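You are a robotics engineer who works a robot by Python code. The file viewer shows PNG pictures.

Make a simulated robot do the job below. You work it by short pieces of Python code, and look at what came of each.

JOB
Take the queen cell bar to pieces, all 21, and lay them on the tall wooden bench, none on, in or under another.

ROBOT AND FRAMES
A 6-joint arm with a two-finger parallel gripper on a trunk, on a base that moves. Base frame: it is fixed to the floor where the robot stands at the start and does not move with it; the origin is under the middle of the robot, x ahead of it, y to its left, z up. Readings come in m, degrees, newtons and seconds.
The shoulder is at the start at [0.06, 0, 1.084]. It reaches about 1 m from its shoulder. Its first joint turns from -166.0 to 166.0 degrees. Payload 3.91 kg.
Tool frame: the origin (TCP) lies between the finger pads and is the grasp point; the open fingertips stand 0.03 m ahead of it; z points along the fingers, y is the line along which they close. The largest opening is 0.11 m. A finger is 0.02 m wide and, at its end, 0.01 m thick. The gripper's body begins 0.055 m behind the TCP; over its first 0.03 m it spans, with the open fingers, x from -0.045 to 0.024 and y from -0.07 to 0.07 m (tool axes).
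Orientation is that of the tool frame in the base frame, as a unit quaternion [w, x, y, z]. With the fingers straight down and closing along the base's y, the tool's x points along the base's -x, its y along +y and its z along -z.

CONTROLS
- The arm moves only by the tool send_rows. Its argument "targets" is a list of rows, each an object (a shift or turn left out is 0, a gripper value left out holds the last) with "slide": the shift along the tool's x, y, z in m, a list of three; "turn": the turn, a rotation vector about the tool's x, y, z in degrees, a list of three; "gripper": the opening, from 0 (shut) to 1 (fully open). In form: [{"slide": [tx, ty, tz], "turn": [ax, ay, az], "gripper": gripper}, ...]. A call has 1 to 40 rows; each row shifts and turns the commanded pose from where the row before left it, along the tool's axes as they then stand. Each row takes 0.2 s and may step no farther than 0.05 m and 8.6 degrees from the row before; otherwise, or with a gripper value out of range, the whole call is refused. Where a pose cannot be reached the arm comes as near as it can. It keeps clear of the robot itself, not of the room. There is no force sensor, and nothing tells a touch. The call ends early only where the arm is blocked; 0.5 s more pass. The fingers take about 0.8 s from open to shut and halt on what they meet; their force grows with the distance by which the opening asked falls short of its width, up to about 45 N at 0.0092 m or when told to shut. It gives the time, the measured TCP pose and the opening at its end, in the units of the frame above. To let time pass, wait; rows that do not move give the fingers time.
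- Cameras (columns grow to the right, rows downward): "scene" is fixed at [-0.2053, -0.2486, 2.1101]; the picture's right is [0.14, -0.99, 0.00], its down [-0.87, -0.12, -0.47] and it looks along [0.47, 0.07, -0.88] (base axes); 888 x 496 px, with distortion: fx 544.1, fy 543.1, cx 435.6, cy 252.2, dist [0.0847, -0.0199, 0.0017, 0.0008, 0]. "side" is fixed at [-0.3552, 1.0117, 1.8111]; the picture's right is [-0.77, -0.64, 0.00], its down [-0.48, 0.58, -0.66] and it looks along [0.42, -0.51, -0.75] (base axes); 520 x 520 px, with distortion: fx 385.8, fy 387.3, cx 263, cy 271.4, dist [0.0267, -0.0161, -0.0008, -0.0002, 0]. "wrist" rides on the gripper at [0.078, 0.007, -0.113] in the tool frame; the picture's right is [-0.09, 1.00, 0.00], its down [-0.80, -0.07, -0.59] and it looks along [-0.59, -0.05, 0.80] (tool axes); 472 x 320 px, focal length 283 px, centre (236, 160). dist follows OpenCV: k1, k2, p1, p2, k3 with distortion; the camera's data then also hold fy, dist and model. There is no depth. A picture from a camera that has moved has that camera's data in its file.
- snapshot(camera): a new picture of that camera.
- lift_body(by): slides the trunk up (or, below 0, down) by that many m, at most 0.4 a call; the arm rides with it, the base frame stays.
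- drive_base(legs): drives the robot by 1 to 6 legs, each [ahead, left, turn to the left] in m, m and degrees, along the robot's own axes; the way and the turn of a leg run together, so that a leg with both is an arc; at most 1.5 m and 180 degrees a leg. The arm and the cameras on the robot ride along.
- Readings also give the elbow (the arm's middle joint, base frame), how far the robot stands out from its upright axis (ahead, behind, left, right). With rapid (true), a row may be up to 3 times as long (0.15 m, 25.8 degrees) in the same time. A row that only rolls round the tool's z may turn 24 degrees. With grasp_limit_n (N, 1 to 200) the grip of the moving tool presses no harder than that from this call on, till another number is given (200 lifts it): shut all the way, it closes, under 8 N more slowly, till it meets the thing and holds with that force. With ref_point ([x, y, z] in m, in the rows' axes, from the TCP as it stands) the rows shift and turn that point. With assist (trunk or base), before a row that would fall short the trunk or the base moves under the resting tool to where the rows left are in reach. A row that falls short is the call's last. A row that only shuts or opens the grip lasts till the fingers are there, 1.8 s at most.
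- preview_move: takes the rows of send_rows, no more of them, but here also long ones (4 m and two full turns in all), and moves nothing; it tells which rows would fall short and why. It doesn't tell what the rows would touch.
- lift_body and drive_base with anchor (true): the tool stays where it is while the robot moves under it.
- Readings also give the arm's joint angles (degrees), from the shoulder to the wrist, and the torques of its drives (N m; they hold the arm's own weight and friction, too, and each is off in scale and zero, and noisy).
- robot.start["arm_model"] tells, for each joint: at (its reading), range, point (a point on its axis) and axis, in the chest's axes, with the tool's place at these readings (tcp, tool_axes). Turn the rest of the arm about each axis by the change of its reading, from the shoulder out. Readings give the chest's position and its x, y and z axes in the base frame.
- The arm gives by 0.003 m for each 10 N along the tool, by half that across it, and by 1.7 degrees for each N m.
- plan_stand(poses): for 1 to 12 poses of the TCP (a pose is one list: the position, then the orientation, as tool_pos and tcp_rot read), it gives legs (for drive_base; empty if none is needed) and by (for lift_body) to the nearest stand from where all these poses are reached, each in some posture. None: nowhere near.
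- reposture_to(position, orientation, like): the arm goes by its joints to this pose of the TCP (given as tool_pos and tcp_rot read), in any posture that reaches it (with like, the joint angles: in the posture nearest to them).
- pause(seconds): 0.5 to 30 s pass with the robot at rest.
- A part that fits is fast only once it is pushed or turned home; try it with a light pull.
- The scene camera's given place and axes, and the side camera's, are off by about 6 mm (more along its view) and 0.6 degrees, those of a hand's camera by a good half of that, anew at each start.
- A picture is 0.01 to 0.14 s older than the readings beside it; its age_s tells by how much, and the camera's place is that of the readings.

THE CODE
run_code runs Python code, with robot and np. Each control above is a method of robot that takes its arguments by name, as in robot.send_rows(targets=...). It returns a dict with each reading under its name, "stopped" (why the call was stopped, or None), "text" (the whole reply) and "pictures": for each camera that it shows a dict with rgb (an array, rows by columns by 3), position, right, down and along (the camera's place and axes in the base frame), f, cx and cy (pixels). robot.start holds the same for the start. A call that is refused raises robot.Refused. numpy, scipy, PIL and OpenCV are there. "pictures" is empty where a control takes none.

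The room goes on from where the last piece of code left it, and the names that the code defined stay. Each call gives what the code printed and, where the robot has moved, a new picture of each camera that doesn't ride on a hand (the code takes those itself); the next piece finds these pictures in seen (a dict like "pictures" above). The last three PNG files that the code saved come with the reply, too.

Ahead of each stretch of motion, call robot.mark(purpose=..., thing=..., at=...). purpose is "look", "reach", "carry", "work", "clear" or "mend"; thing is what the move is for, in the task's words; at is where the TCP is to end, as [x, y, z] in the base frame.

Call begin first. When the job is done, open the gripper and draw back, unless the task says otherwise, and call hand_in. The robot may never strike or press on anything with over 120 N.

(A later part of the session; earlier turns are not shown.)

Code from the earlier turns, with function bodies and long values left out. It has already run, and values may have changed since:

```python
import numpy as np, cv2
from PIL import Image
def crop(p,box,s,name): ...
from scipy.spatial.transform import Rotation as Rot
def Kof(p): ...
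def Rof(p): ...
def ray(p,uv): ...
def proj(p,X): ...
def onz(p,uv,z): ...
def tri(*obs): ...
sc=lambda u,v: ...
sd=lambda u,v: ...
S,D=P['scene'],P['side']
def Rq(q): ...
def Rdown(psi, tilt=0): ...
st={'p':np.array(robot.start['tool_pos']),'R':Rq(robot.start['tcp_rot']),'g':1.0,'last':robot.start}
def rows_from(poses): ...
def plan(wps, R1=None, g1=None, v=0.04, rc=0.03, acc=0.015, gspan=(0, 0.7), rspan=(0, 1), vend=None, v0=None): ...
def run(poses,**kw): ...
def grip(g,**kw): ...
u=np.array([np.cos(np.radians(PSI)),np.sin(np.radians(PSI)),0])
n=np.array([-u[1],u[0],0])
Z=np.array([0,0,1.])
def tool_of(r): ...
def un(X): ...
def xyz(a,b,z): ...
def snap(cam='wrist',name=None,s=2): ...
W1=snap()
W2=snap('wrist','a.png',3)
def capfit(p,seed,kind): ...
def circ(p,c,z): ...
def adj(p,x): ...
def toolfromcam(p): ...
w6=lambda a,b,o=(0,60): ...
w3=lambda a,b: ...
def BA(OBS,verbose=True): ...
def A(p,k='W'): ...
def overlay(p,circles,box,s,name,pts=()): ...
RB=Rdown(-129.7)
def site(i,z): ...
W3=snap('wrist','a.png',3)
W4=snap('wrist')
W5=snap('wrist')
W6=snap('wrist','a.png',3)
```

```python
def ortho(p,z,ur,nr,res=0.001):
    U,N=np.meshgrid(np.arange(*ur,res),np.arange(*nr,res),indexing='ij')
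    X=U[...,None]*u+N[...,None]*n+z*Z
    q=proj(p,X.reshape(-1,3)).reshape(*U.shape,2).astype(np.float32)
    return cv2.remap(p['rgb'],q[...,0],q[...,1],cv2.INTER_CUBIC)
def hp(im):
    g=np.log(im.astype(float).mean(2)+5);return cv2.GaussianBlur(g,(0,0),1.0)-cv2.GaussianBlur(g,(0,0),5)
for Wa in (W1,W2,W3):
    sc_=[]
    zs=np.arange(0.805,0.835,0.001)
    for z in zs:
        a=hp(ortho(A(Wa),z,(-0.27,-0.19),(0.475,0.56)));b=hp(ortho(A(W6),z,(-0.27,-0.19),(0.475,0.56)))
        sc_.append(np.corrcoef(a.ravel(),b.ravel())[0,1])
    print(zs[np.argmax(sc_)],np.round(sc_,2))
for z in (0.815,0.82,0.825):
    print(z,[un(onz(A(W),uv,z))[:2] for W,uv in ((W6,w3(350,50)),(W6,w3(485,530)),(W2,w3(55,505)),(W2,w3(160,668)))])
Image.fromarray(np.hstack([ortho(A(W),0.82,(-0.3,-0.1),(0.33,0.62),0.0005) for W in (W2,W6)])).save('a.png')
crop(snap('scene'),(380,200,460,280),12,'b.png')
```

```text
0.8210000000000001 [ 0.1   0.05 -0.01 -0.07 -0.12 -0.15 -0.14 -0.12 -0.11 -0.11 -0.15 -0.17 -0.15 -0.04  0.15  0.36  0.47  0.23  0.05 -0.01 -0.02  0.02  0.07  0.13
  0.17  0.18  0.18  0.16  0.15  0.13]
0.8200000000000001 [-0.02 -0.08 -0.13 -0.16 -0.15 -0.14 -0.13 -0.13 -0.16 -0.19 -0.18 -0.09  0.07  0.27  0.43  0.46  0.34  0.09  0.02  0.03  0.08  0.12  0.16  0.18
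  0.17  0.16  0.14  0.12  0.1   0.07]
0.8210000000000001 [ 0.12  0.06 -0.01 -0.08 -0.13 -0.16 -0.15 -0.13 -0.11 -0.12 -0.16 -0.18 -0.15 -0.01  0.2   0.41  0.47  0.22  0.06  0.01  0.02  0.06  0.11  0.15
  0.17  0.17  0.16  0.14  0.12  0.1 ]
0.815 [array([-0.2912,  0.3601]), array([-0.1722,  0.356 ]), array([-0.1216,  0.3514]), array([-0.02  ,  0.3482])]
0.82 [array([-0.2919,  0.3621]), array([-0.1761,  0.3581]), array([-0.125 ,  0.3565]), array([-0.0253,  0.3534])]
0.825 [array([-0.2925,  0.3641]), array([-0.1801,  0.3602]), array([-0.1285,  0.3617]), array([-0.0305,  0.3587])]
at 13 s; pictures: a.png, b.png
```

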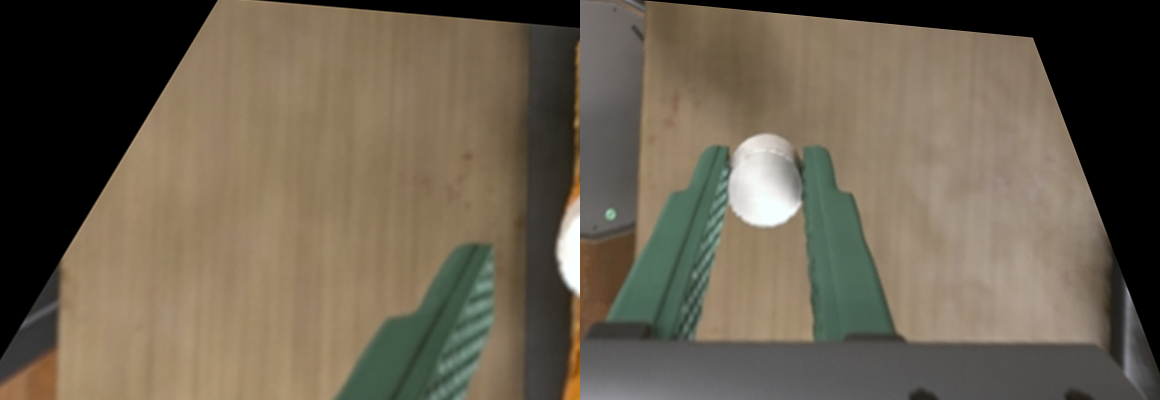

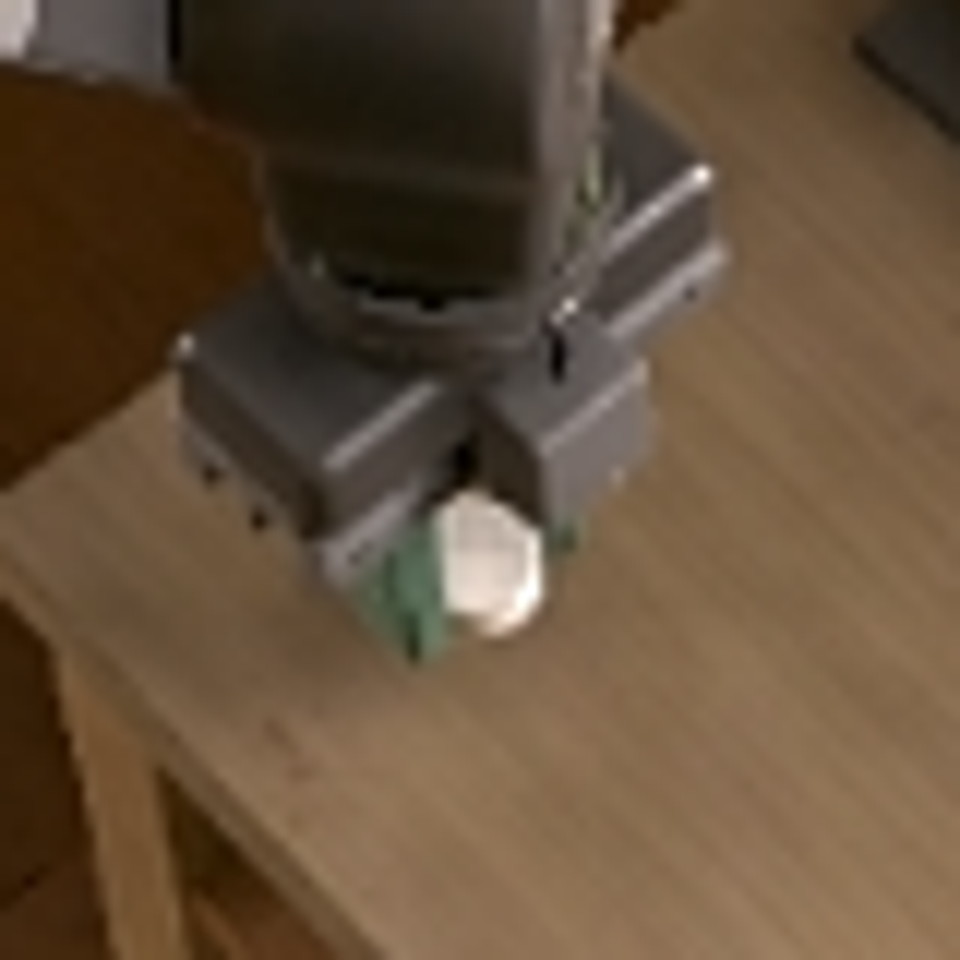

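```python
ZB=0.8205
def guarded(a,b,z0,z1,dz=0.002,thr=1.2):
    r=run(plan([xyz(a,b,z0)],v=0.015,acc=0.008));t0=r['joint torques'][1]
    z=z0
    while z>z1+1e-6:
        z-=dz;r=run([(xyz(a,b,z),st['R'],None)])
        if r['joint torques'][1]-t0>thr: print('touch at',z);break
    return r
r=guarded(-0.235,0.425,0.865,0.854,dz=0.0022)
W7=snap('wrist');crop(W7,(160,0,320,220),5,'a.png')
```

```text
t14.0 pos [ 0.478  -0.0862  0.8665] err mm [-0.2 -1.4  1.5] deg [0.21 0.1  0.27] w 0.0278 tq [0.18, -25.05, -0.39, -3.22, -0.44, 0.06, -0.12] 
t14.6 pos [ 0.4785 -0.0858  0.8625] err mm [ 0.3 -1.  -0.3] deg [0.21 0.1  0.27] w 0.0278 tq [-0.61, -24.53, -0.29, -2.97, -0.53, 0.13, -0.03] 
t15.2 pos [ 0.4776 -0.0842  0.8604] err mm [-0.6  0.6 -0.2] deg [0.21 0.1  0.27] w 0.0278 tq [-0.5, -24.56, -0.36, -2.82, -0.48, -0.13, -0.06] 
t15.6 pos [ 0.4781 -0.0857  0.8598] err mm [-0.1 -0.9  1.4] deg [0.21 0.1  0.27] w 0.0278 tq [-0.43, -23.49, 0.03, -2.18, -0.44, -0.14, -0.2] 
touch at 0.8584
at 16 s; pictures: scene, side, a.png
```

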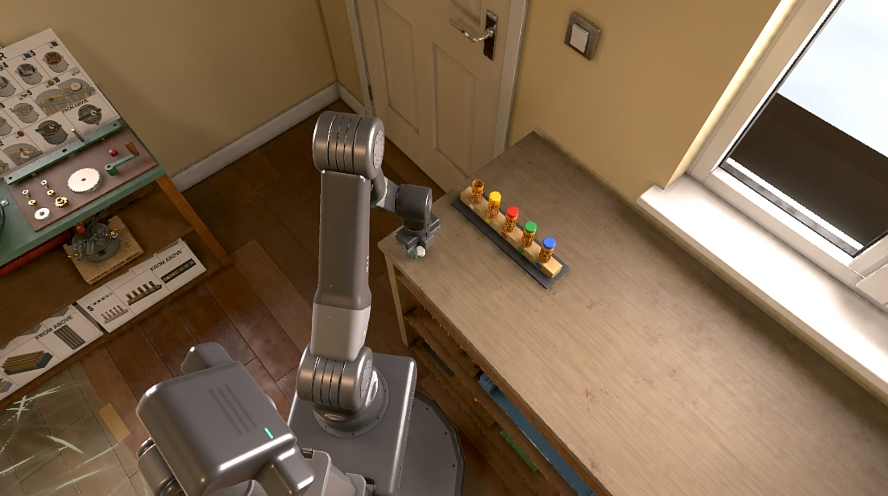

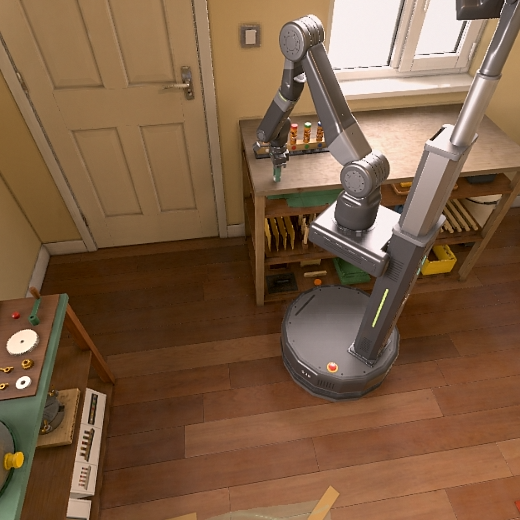

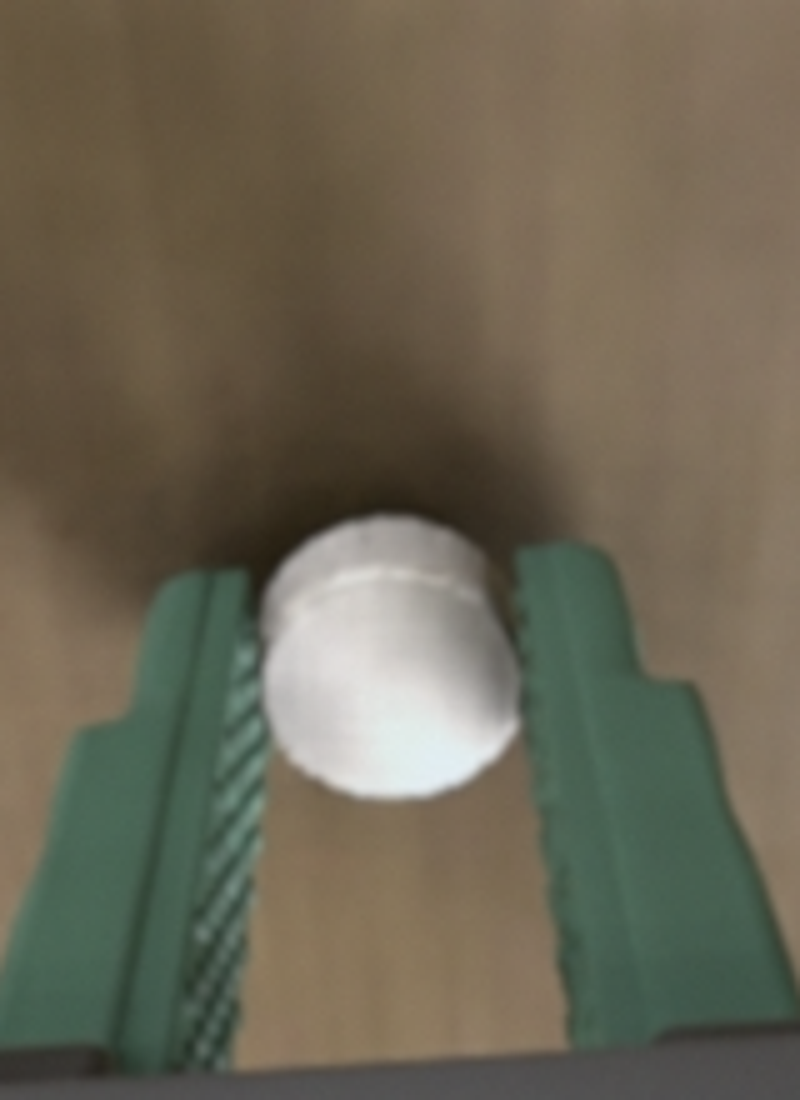

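```python
robot.mark(purpose='clear',thing='white cap',at=list(xyz(-0.235,0.425,0.90)))
r=grip(0.44)
W8=snap('wrist');crop(W8,(160,0,320,220),4,'a.png')
robot.mark(purpose='reach',thing='yellow cap',at=list(site(1,0.962)))
def to_site(i,z,zc,g=None):
    a,b,_=un(st['p']);s=un(site(i,z))
    return run(plan([xyz(a,b,zc-0.03),xyz((a+s[0])/2,(b+s[1])/2,zc+0.005),site(i,zc),site(i,z)],v=0.045,rc=0.035,g1=g,gspan=(0.25,1)))
r=to_site(1,0.9625,1.005)
W9=snap('wrist','b.png',2)
print(circ(A(W9),capfit(W9,(238,136),'y'),0.9405),un(toolfromcam(W9)[0]))
```

```text
t16.4 pos [ 0.4777 -0.0853  0.8594] err mm [-0.5 -0.5  1. ] deg [0.21 0.1  0.27] w 0.0489 tq [0.14, -26.13, -0.7, -3.1, -0.39, 0.11, -0.24] 
t19.5 pos [ 0.6058 -0.2701  0.963 ] err mm [ 0.6 -2.6  0.5] deg [ 0.26 -0.01  0.27] w 0.0489 tq [-0.25, -32.04, -0.35, -5.64, -1.01, -0.05, -0.12] 
[-0.1701  0.6402  0.0128] [-0.1721  0.6417  0.963 ]
at 20 s; pictures: scene, side, a.png, b.png
```

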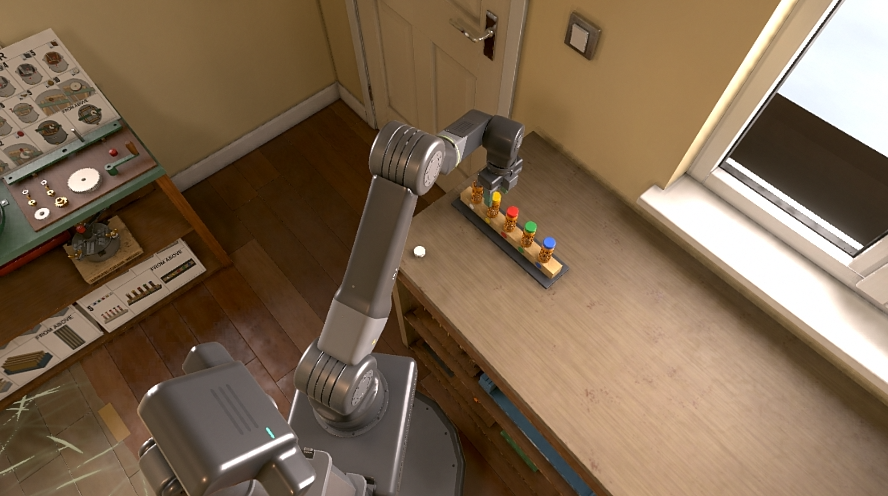

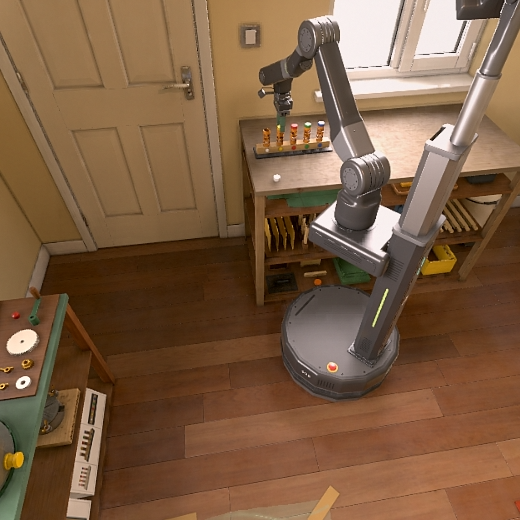

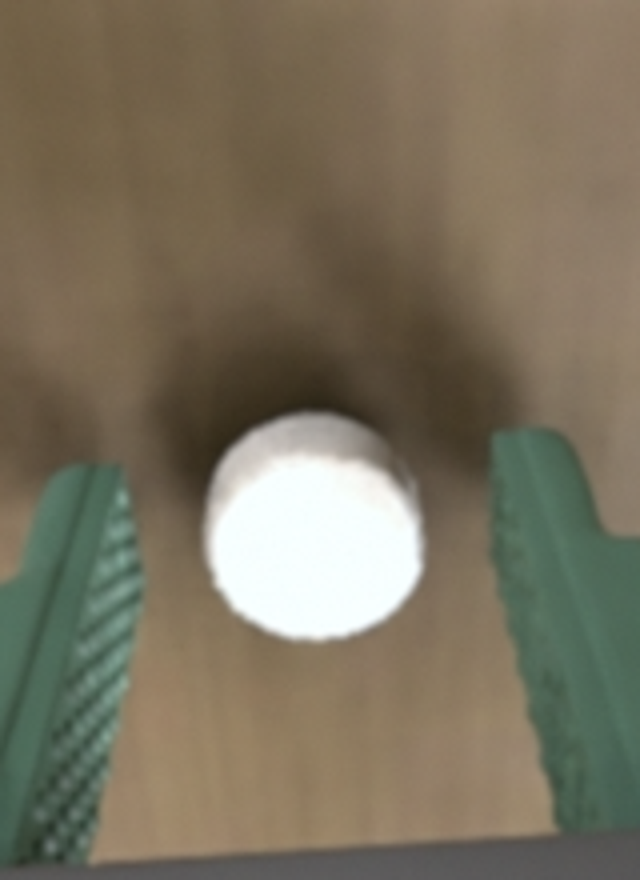

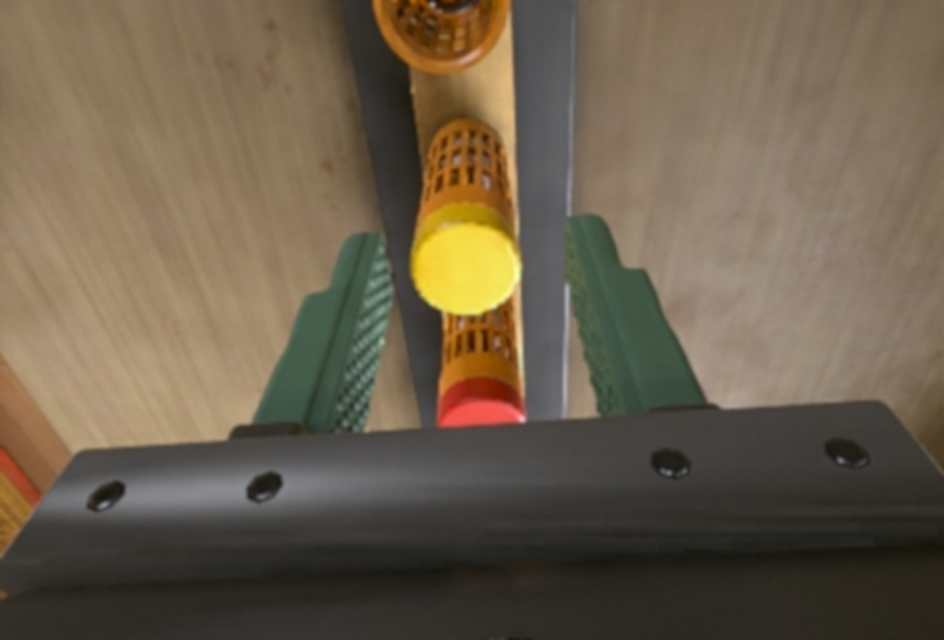

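```python
def resync(W=None):
    r=st['last'];p=np.array(r['tool_pos']);R=Rq(r['tcp_rot'])
    if W is not None:
        p2,R2=toolfromcam(W);p=(p+p2)/2
    st['p'],st['R']=p,R
def close_at(p,lim=25):
    return run([(np.array(p),RB,0.0),(np.array(p),RB,0.0)],grasp_limit_n=lim)
def pull_and_place(i,z_free,zc,a,b,zp,thing,vpull=0.008):
    robot.mark(purpose='work',thing=thing+', pulled off',at=list(site(i,z_free)))
    p=st['p'].copy();p[2]=z_free
    r=run(plan([p],v=vpull,acc=0.005))
    return r
def carry(a,b,zc,zp,thing,zmid=None):
    robot.mark(purpose='carry',thing=thing,at=list(xyz(a,b,zp)))
    a0,b0,_=un(st['p'])
    zm=max(zp+0.05,zc-0.05) if zmid is None else zmid
    return run(plan([xyz(a0,b0,zc),xyz((a0+a)/2,(b0+b)/2,zc-0.005),xyz(a,b,zm),xyz(a,b,zp)],v=0.045,rc=0.035,vend=0.002,acc=0.012))
resync(W9)
r=close_at(site(1,0.9625))
Wg=snap('wrist');
r=pull_and_place(1,0.978,0,0,0,0,'yellow cap')
Wh=snap('wrist')
def two(Ws,name,box=(160,0,320,220),s=4):
    Image.fromarray(np.hstack([np.array(Image.fromarray(W['rgb']).crop(box).resize(((box[2]-box[0])*s,(box[3]-box[1])*s),Image.BICUBIC)) for W in Ws])).save(name)
two([Wg,Wh],'a.png')
```

```text
t20.9 pos [ 0.6054 -0.2655  0.9626] err mm [0.2 2.  0.1] deg [-0.25  0.26 -0.25] w 0.0278 tq [0.11, -32.39, -0.07, -6.13, -0.82, 0.09, -0.17] 
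t21.8 pos [ 0.6037 -0.2635  0.9767] err mm [-1.5  4.  -1.3] deg [-0.15  0.31 -0.25] w 0.0277 tq [-0.69, -30.44, -0.59, -5.84, -1.03, 0.09, -0.01]
at 22 s; pictures: scene, side, a.png
```

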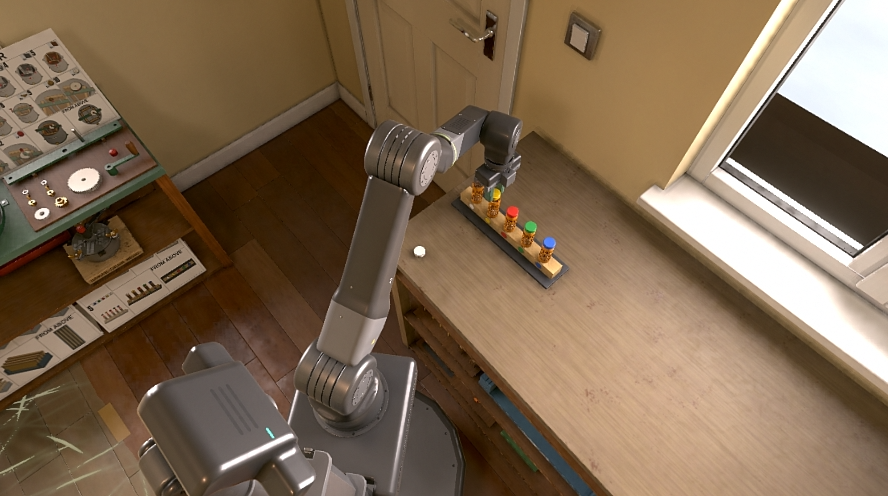

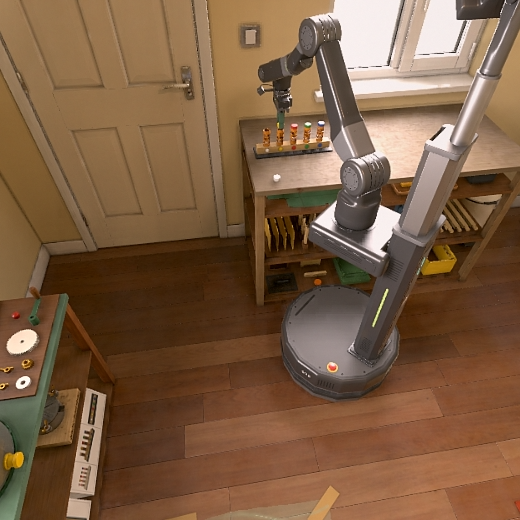

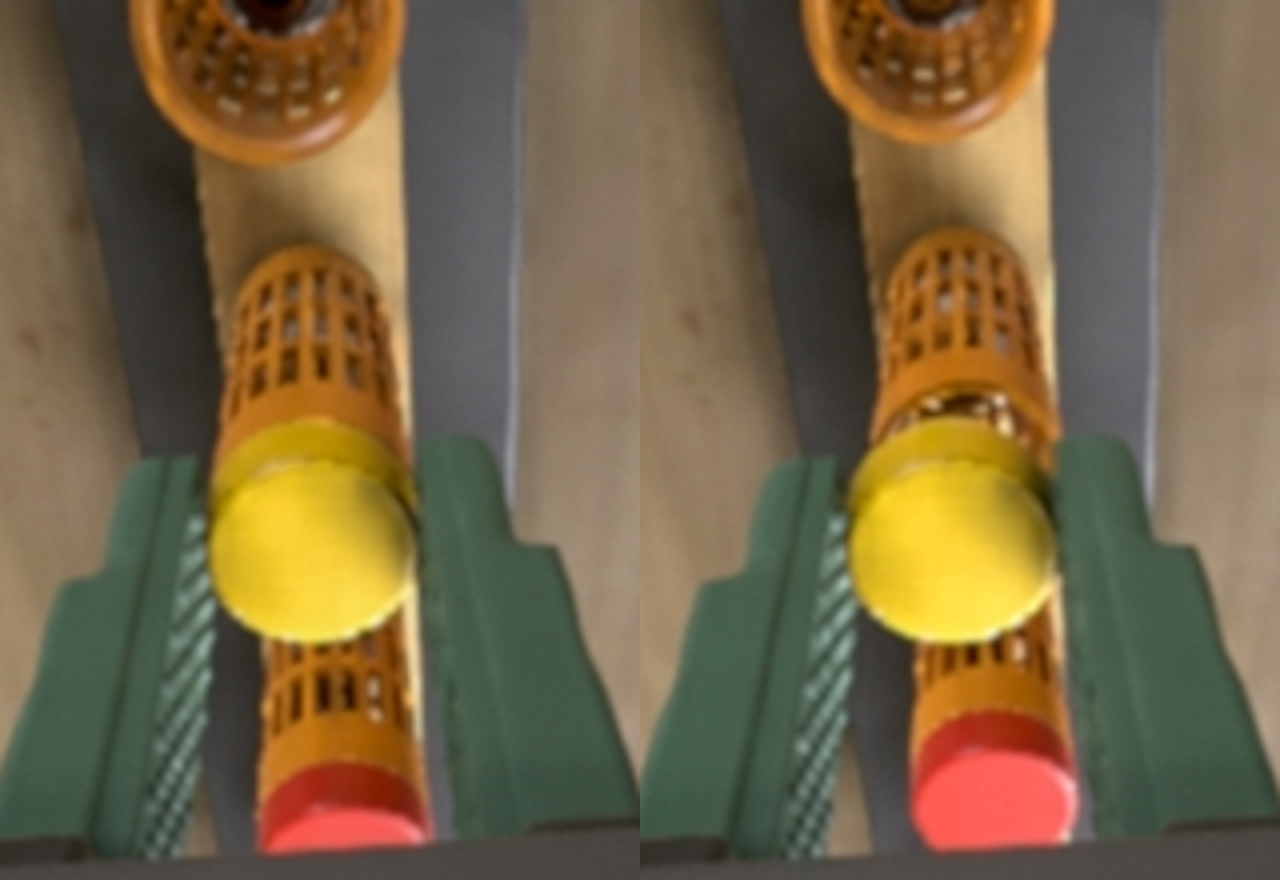

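```python
p_m=(np.array([0.6058,-0.2701,0.963])+toolfromcam(W9)[0])/2;R_m=Rot.from_rotvec([0.26,-0.01,0.27],degrees=True)*RB
dR=RB*R_m.inv()
st['p']=site(1,0.9625)+dR.apply(st['p']-p_m);st['R']=dR*st['R']
print(st['p'],st['last']['tool_pos'])
def carry(a,b,zc,zp,thing,zmid=None):
    robot.mark(purpose='carry',thing=thing,at=list(xyz(a,b,zp)))
    a0,b0,_=un(st['p'])
    zm=max(zp+0.05,zc-0.05) if zmid is None else zmid
    return run(plan([xyz(a0,b0,zc),xyz((a0+a)/2,(b0+b)/2,zc-0.005),xyz(a,b,zm),xyz(a,b,zp)],R1=RB,v=0.04,rc=0.035,vend=0.002,acc=0.01))
def release(thing,g=0.44):
    robot.mark(purpose='clear',thing=thing,at=list(st['p']+0.05*Z))
    return grip(g)
def to_site(i,z,zc,thing,g=None,zup=None,d=(0,0)):
    tgt=site(i,z)+d[0]*u+d[1]*n
    robot.mark(purpose='reach',thing=thing,at=list(tgt))
    a,b,_=un(st['p']);s=un(tgt)
    return run(plan([xyz(a,b,zup or zc-0.03),xyz((a+s[0])/2,(b+s[1])/2,zc+0.005),xyz(s[0],s[1],zc),tgt],R1=RB,v=0.04,rc=0.035,g1=g,gspan=(0.25,1),vend=0.002,acc=0.01))
carry(-0.173,0.425,1.0,0.859,'yellow cap')
release('yellow cap')
r=to_site(2,0.9625,1.005,'red cap')
W10=snap('wrist','b.png',2);print(un(toolfromcam(W10)[0]))
```

```text
[ 0.6041 -0.2648  0.9775] [0.6037, -0.2635, 0.9767]
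t25.3 pos [ 0.4401 -0.1326  0.8597] err mm [0.9 0.4 0.7] deg [ 0.05 -0.1   0.27] w 0.0277 tq [-0.4, -24.08, -0.08, -2.61, -0.29, 0.09, -0.1] 
t26.0 pos [ 0.44   -0.1327  0.8594] err mm [0.8 0.3 0.4] deg [-0.05  0.1   0.27] w 0.0489 tq [-0.37, -24.0, -0.11, -2.26, -0.41, -0.06, -0.14] 
t29.6 pos [ 0.5668 -0.315   0.961 ] err mm [ 1.2  0.2 -1.5] deg [0.1  0.05 0.27] w 0.0489 tq [-0.16, -31.16, 0.2, -5.95, -0.96, -0.04, -0.09] 
[-0.1128  0.638   0.9611]
at 30 s; pictures: scene, side, b.png
```

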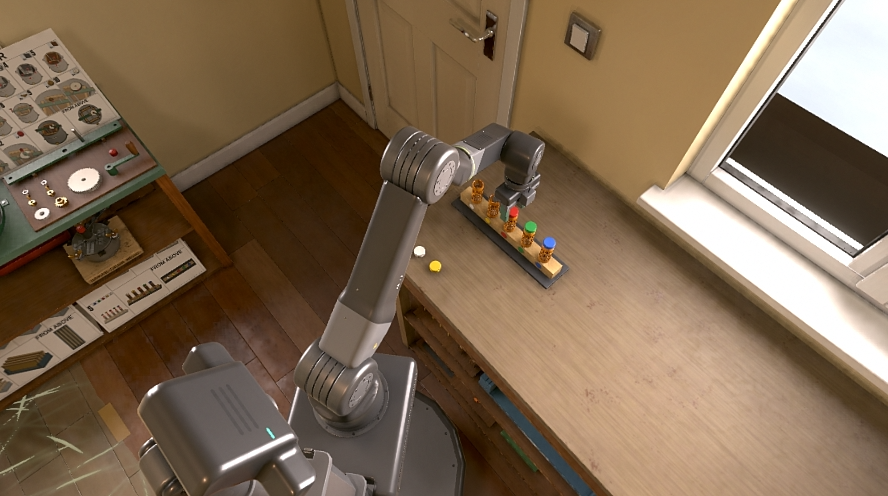

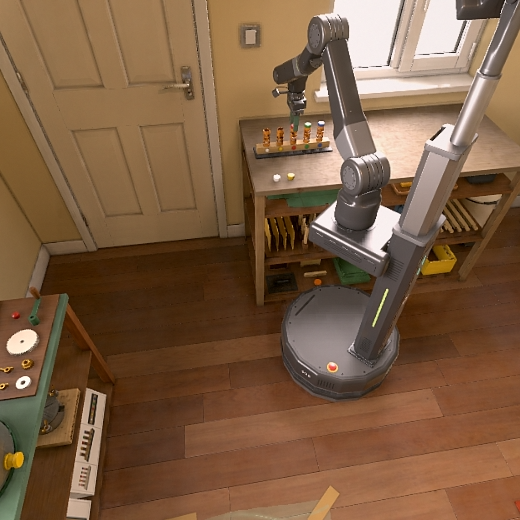

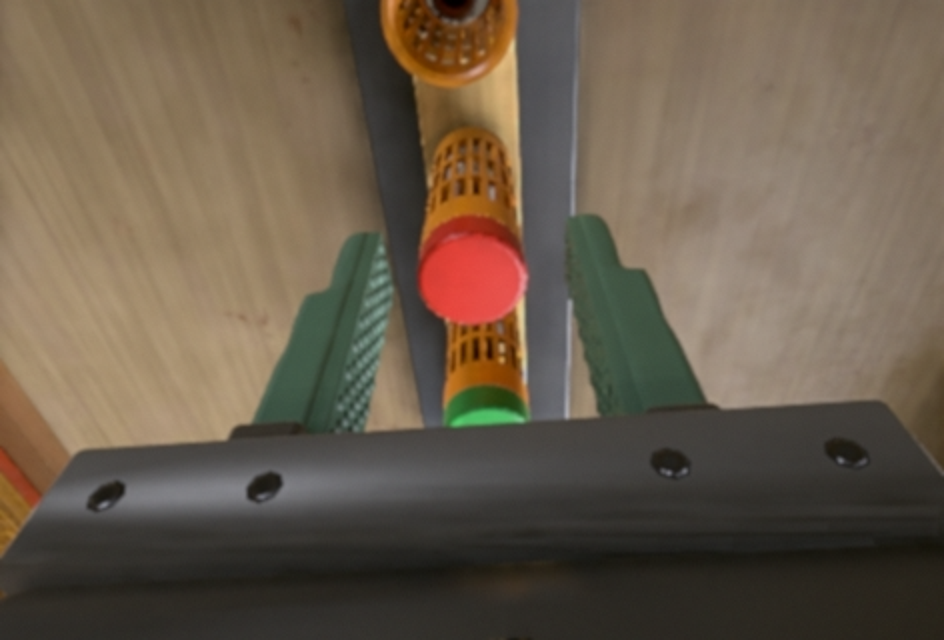

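```python
def ncc(Wa,Wb,box=(222,68,254,102)):
    a=Wa['rgb'][box[1]:box[3],box[0]:box[2]].astype(float).mean(2);b=Wb['rgb'][box[1]:box[3],box[0]:box[2]].astype(float).mean(2)
    return np.corrcoef(a.ravel(),b.ravel())[0,1]
print('ref',ncc(W4,W5),ncc(Wg,Wh))
COL=['white','yellow','red','green','blue'];LOG=[]
def do_cap(i):
    nm=COL[i]+' cap'
    r=grip(0.0,grasp_limit_n=25);assert 0.026<r['grip_width']<0.030
    Wg=snap();pull_and_place(i,0.978,0,0,0,0,nm);Wh=snap();LOG.extend([Wg,Wh])
    c=ncc(Wg,Wh);print('ncc',c);assert c<0.6
    carry(-0.235+0.062*i,0.425,1.0,0.859,nm);release(nm)
do_cap(2)
to_site(3,0.9628,1.005,'green cap',d=(0.0005,-0.0005));W11=snap();LOG.append(W11)
two(LOG,'a.png',s=3)
```

```text
ref 0.1779077438693448 -0.2723535788868733
t31.1 pos [ 0.5668 -0.3153  0.9611] err mm [ 1.2 -0.1 -1.4] deg [ 0.41 -0.06  0.27] w 0.0285 tq [-0.18, -32.13, -0.39, -5.94, -0.82, -0.16, -0.19] 
t32.0 pos [ 0.5659 -0.3148  0.9786] err mm [0.3 0.4 0.6] deg [ 0.41 -0.06  0.27] w 0.0282 tq [0.02, -31.35, -0.14, -6.53, -0.9, 0.08, -0.15] 
ncc 0.7996161521595957
Traceback (most recent call last):
  File "code20", line 13, in <module>
    do_cap(2)
    ~~~~~~^^^
  File "code20", line 11, in do_cap
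    c=ncc(Wg,Wh);print('ncc',c);assert c<0.6
                                       ^^^^^
AssertionError
at 32 s; pictures: scene, side
```

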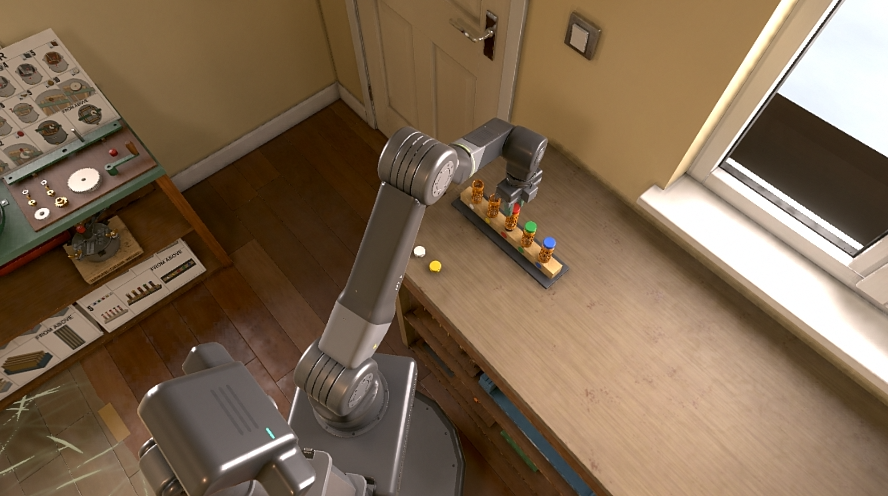

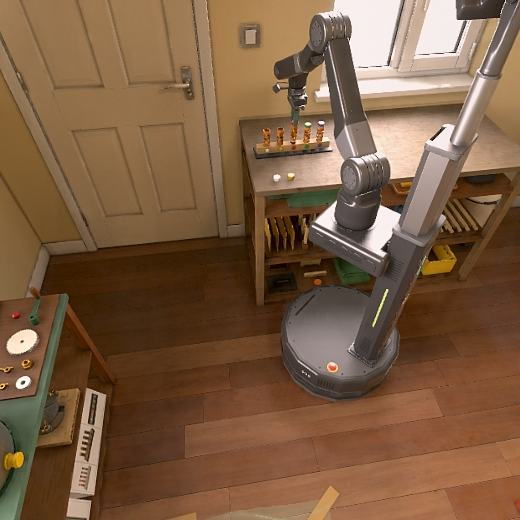

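```python
two([W10]+LOG,'a.png',box=(180,0,300,220),s=4)
crop(snap('side'),(250,100,340,165),12,'b.png')
crop(snap('scene'),(460,170,570,280),9,'c.png')
```

```text
at 32 s; pictures: a.png, b.png, c.png
```

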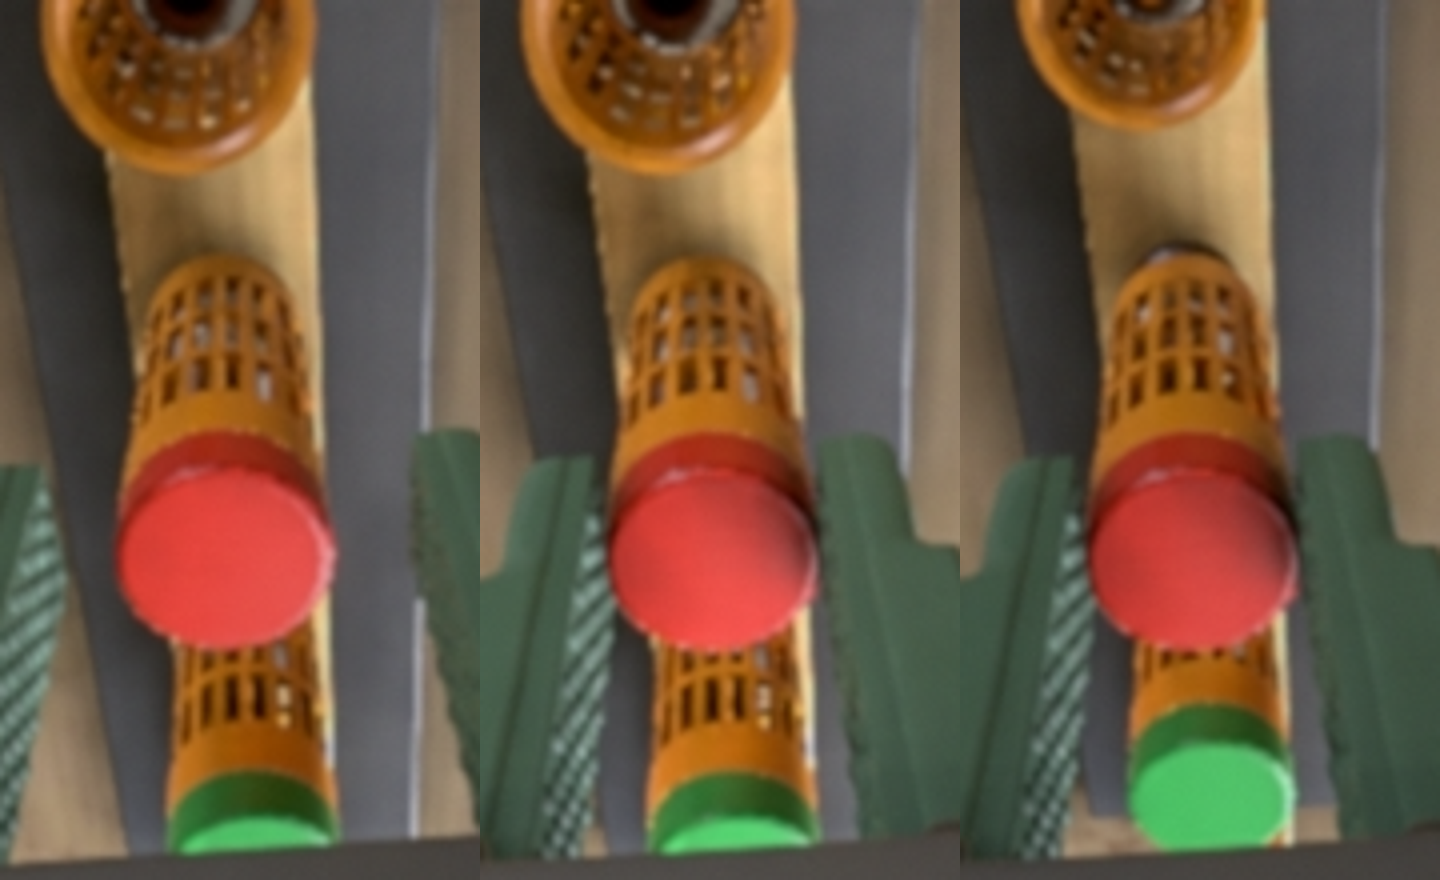

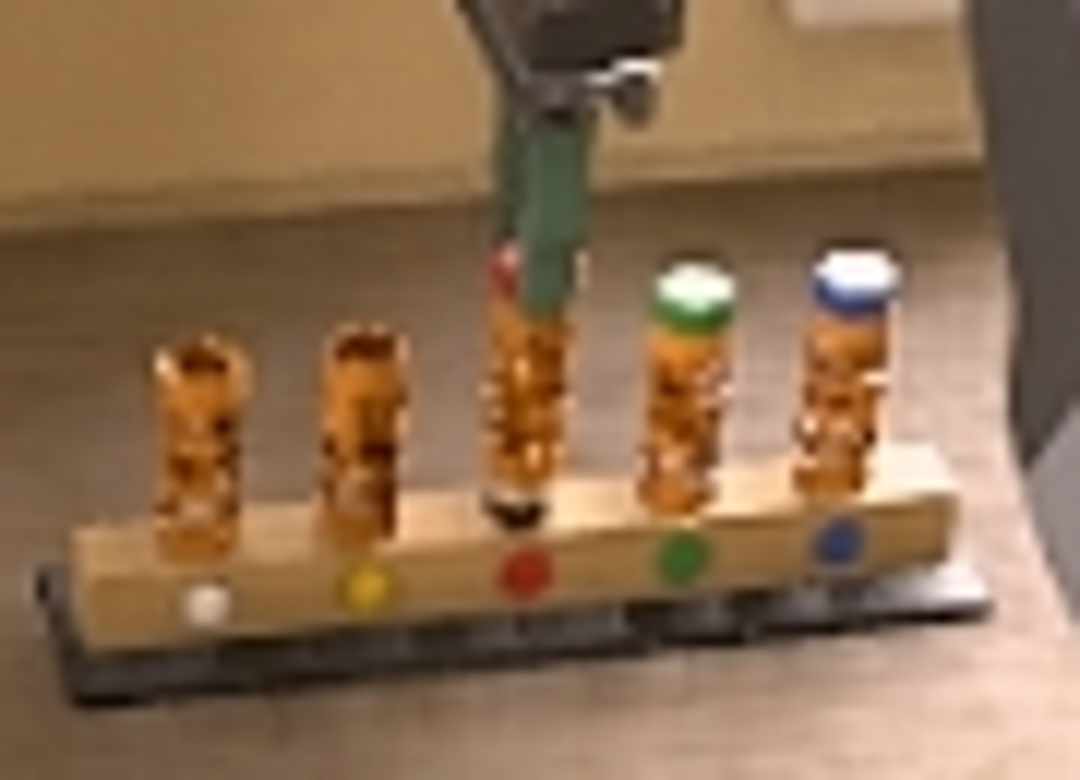

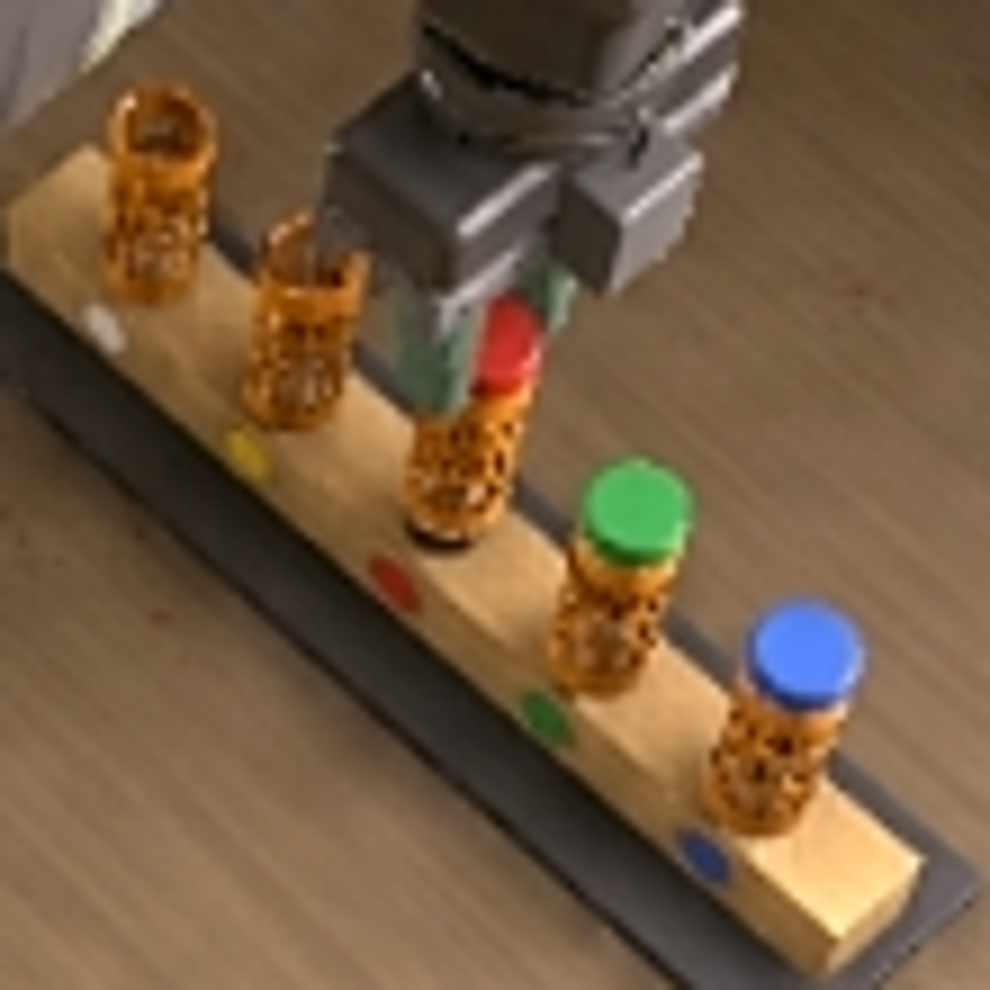

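```python
robot.mark(purpose='mend',thing='red cap and its cage',at=list(site(2,0.9605)))
r=run(plan([site(2,0.9605)],v=0.006,acc=0.004,vend=0.001))
Wa=snap()
two([LOG[0],Wa],'a.png',box=(180,0,300,220),s=4)
```

```text
t33.3 pos [ 0.5672 -0.3144  0.9612] err mm [1.6 0.8 0.7] deg [ 0.35 -0.21  0.27] w 0.0286 tq [0.25, -30.04, -0.05, -5.55, -1.03, 0.04, -0.19]
at 33 s; pictures: scene, side, a.png
```

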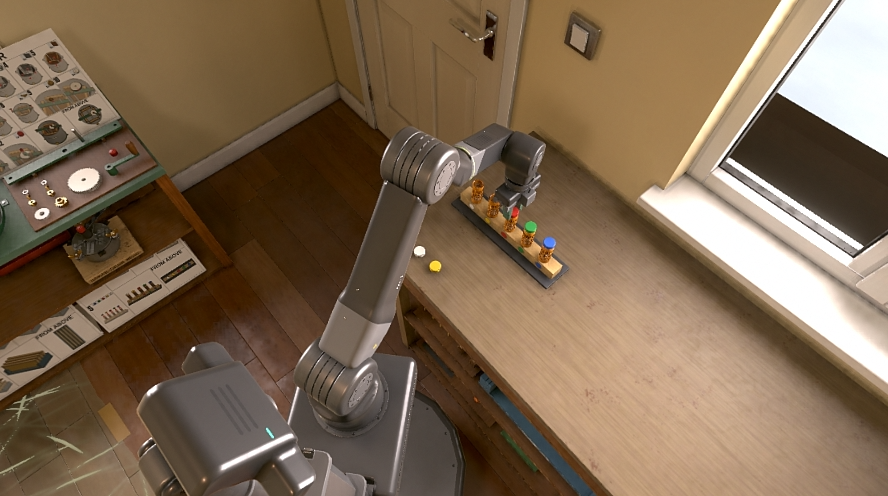

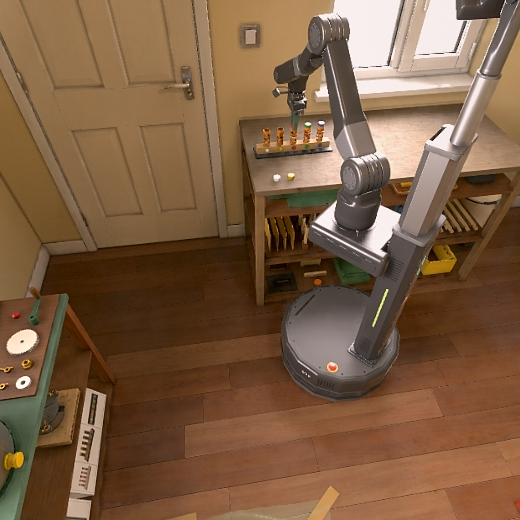

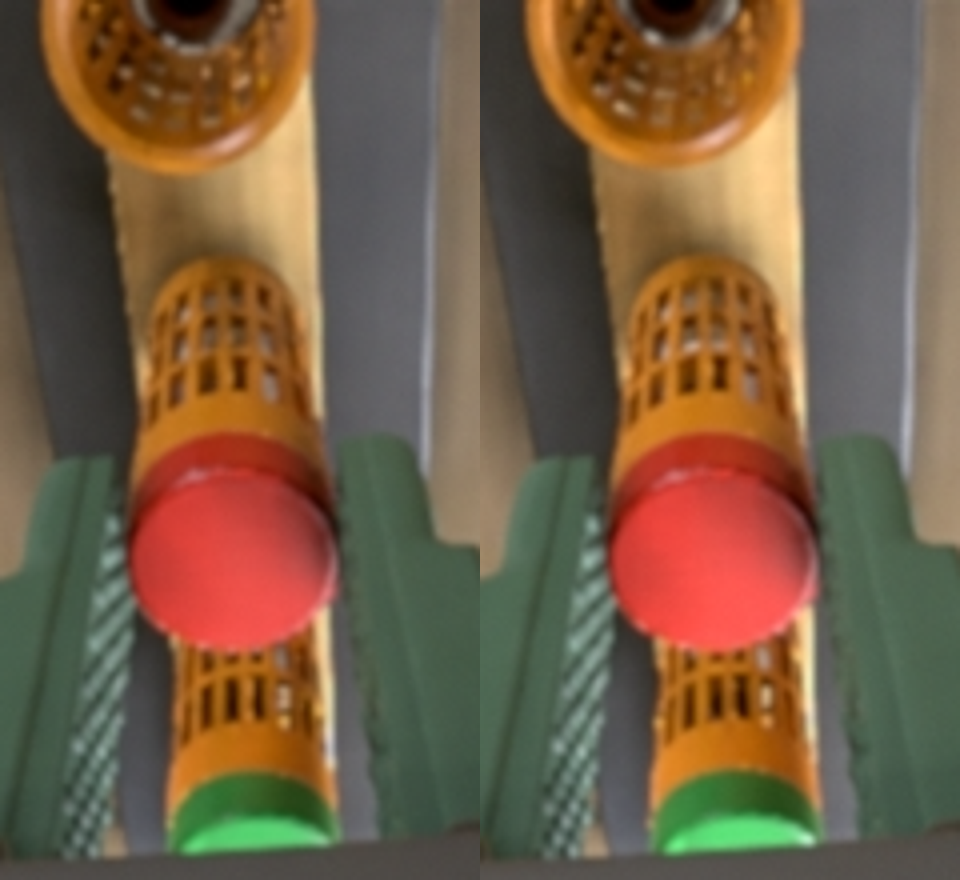

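```python
r=run([(site(2,0.959),RB,None)])
r=grip(0.34)
r=run(plan([site(2,0.9648)+0.001*u],v=0.004,acc=0.004))
r=grip(0.0,grasp_limit_n=25)
Wg=snap();pull_and_place(2,0.980,0,0,0,0,'red cap');Wh=snap();print(ncc(Wg,Wh))
two([Wg,Wh],'a.png',box=(180,0,300,220),s=4)
```

```text
t33.8 pos [ 0.5673 -0.3141  0.9612] err mm [1.7 1.1 2.2] deg [ 0.35 -0.21  0.27] w 0.0286 tq [0.9, -27.36, 0.68, -4.66, -1.22, -0.15, -0.1] 
t34.5 pos [ 0.5659 -0.3165  0.9577] err mm [ 0.3 -1.3 -1.3] deg [0.47 0.35 0.27] w 0.0377 tq [-0.14, -31.96, -0.04, -5.38, -0.96, 0.11, 0.0] 
t35.2 pos [ 0.5661 -0.316   0.9635] err mm [ 1.1 -0.  -1.3] deg [0.37 0.3  0.27] w 0.0377 tq [0.33, -30.89, -0.44, -5.84, -0.86, 0.13, -0.16] 
t36.6 pos [ 0.5649 -0.3166  0.9647] err mm [-0.1 -0.6 -0.1] deg [0.   0.   0.27] w 0.0278 tq [0.2, -31.69, 0.0, -6.16, -0.87, -0.09, -0.21] 
t37.6 pos [ 0.5668 -0.3143  0.9805] err mm [1.8 1.7 0.5] deg [ 0.15 -0.06  0.27] w 0.0278 tq [-0.64, -30.48, -0.01, -6.64, -0.88, 0.15, -0.06] 
-0.03872365640221783
at 38 s; pictures: scene, side, a.png
```

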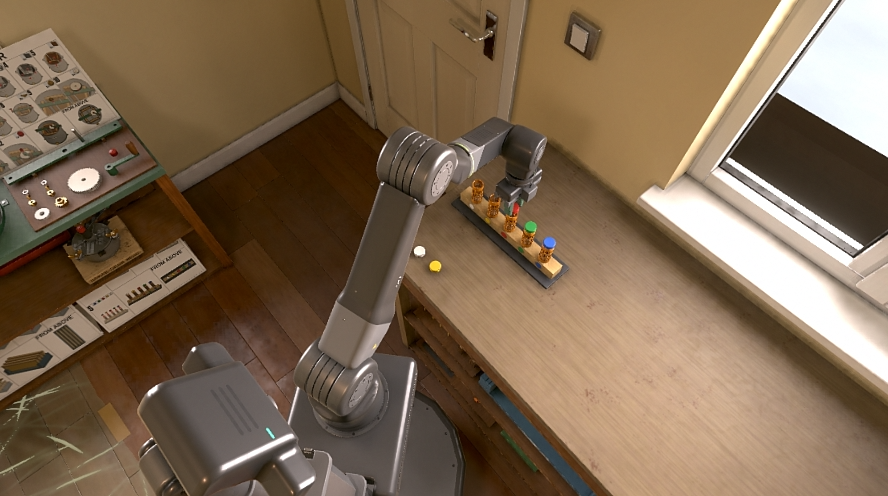

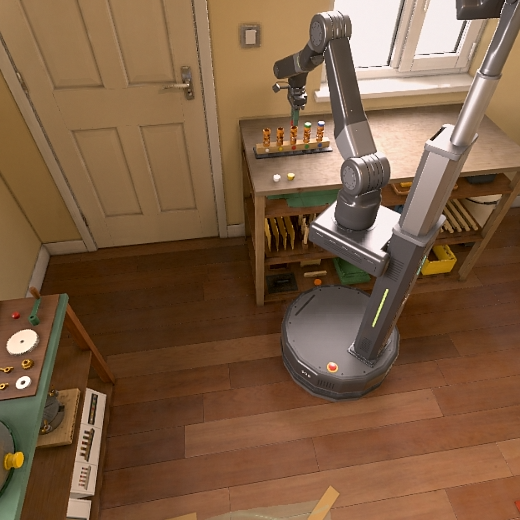

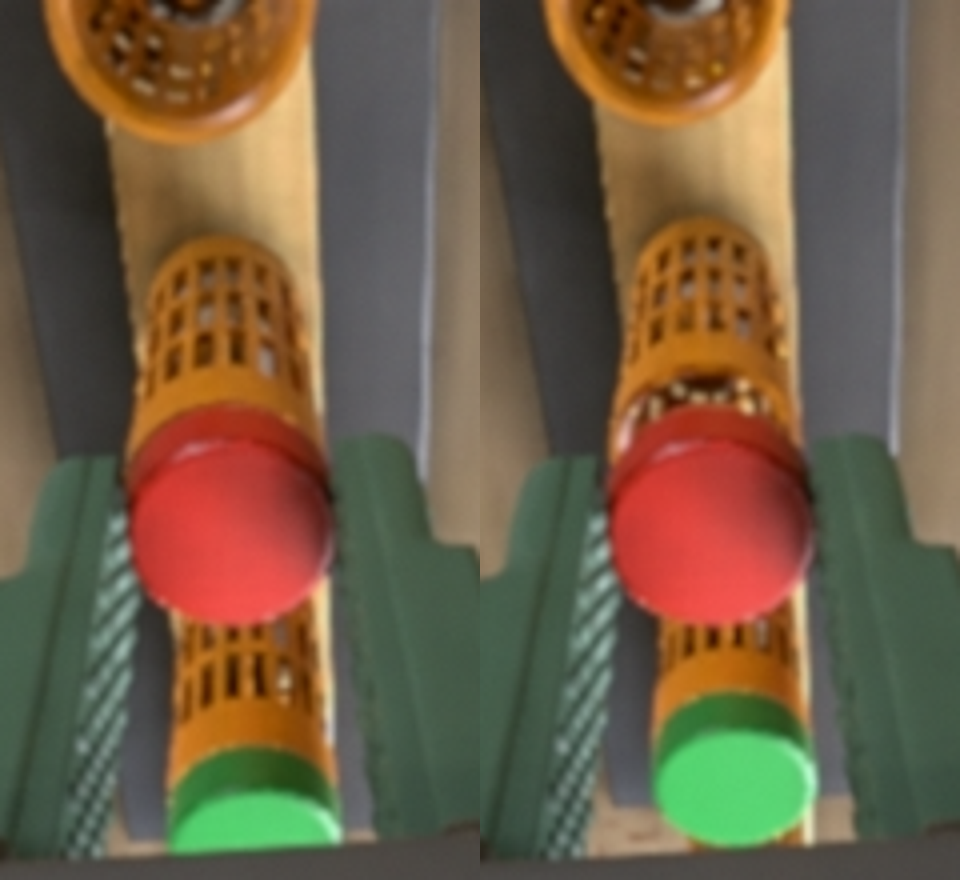

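```python
LOG=[]
carry(-0.111,0.425,1.002,0.8607,'red cap');release('red cap')
def do_cap(i):
    nm=COL[i]+' cap'
    to_site(i,0.9648,1.007,nm,d=(0.0005,-0.0005))
    r=grip(0.0,grasp_limit_n=25);assert 0.026<r['grip_width']<0.0282
    Wg=snap();zg=(toolfromcam(Wg)[0][2]+r['tool_pos'][2]+0.9648)/3
    pull_and_place(i,0.980,0,0,0,0,nm);Wh=snap();LOG.extend([Wg,Wh])
    c=ncc(Wg,Wh);print('ncc',c,zg);assert c<0.6
    carry(-0.235+0.062*i,0.425,1.002,zg-0.104,nm);release(nm)
try:
    do_cap(3);do_cap(4)
finally:
    if LOG: two(LOG,'a.png',box=(180,0,300,220),s=3)
```

```text
t40.4 pos [ 0.4004 -0.1809  0.8601] err mm [ 0.3  0.3 -0.6] deg [0.06 0.15 0.27] w 0.0278 tq [-0.73, -23.53, -0.14, -2.68, -0.39, 0.08, -0.2] 
t41.2 pos [ 0.4002 -0.1805  0.8606] err mm [ 0.1  0.7 -0.1] deg [0.06 0.15 0.27] w 0.0488 tq [0.17, -22.8, 0.39, -1.66, -0.38, 0.02, -0.03] 
t44.2 pos [ 0.5256 -0.3612  0.965 ] err mm [0.3 1.7 0.2] deg [0.26 0.25 0.37] w 0.0488 tq [0.42, -31.3, -0.1, -5.48, -0.98, -0.16, -0.1] 
t45.9 pos [ 0.5257 -0.361   0.9652] err mm [0.4 1.9 0.4] deg [0.1  0.05 0.27] w 0.0277 tq [-0.65, -30.03, -0.4, -5.91, -0.88, 0.21, -0.06] 
t47.0 pos [ 0.5264 -0.3623  0.9794] err mm [ 1.1  0.6 -0.6] deg [0.1  0.05 0.27] w 0.0277 tq [-0.34, -30.99, -0.09, -6.18, -0.95, 0.12, -0.11] 
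ncc -0.1779257322726922 0.9654910314394848
t49.6 pos [ 0.3606 -0.2299  0.8617] err mm [-0.5 -0.5  0.2] deg [0.1  0.05 0.27] w 0.0277 tq [0.29, -23.76, -0.11, -2.19, -0.31, -0.06, -0.17] 
t50.4 pos [ 0.3603 -0.2299  0.8612] err mm [-0.8 -0.5 -0.3] deg [0.21 0.1  0.27] w 0.0489 tq [-0.49, -23.23, -0.66, -1.96, -0.36, 0.03, -0.12] 
t53.3 pos [ 0.4858 -0.4097  0.9652] err mm [0.2 0.9 0.4] deg [0.26 0.25 0.37] w 0.0489 tq [-0.45, -31.58, -0.43, -5.52, -1.09, -0.1, -0.1] 
t55.0 pos [ 0.4863 -0.4094  0.9654] err mm [0.7 1.2 0.6] deg [ 0.26 -0.01  0.37] w 0.0276 tq [0.39, -30.87, 0.23, -5.71, -0.99, 0.07, -0.14] 
t55.9 pos [ 0.4867 -0.4092  0.9805] err mm [1.1 1.4 0.5] deg [ 0.26 -0.01  0.37] w 0.0276 tq [-0.25, -30.02, -0.08, -6.28, -0.98, 0.14, -0.04] 
ncc 0.033599023598961775 0.9649096179036972
t58.7 pos [ 0.3227 -0.2753  0.8616] err mm [0.6 2.3 0.7] deg [0.21 0.1  0.37] w 0.0276 tq [-0.43, -23.61, -0.34, -2.24, -0.5, -0.11, 0.0] 
t59.5 pos [ 0.3226 -0.2752  0.8612] err mm [0.5 2.4 0.3] deg [0.21 0.1  0.37] w 0.0488 tq [-0.44, -23.44, 0.02, -2.04, -0.44, 0.04, -0.14]
at 60 s; pictures: scene, side, a.png
```

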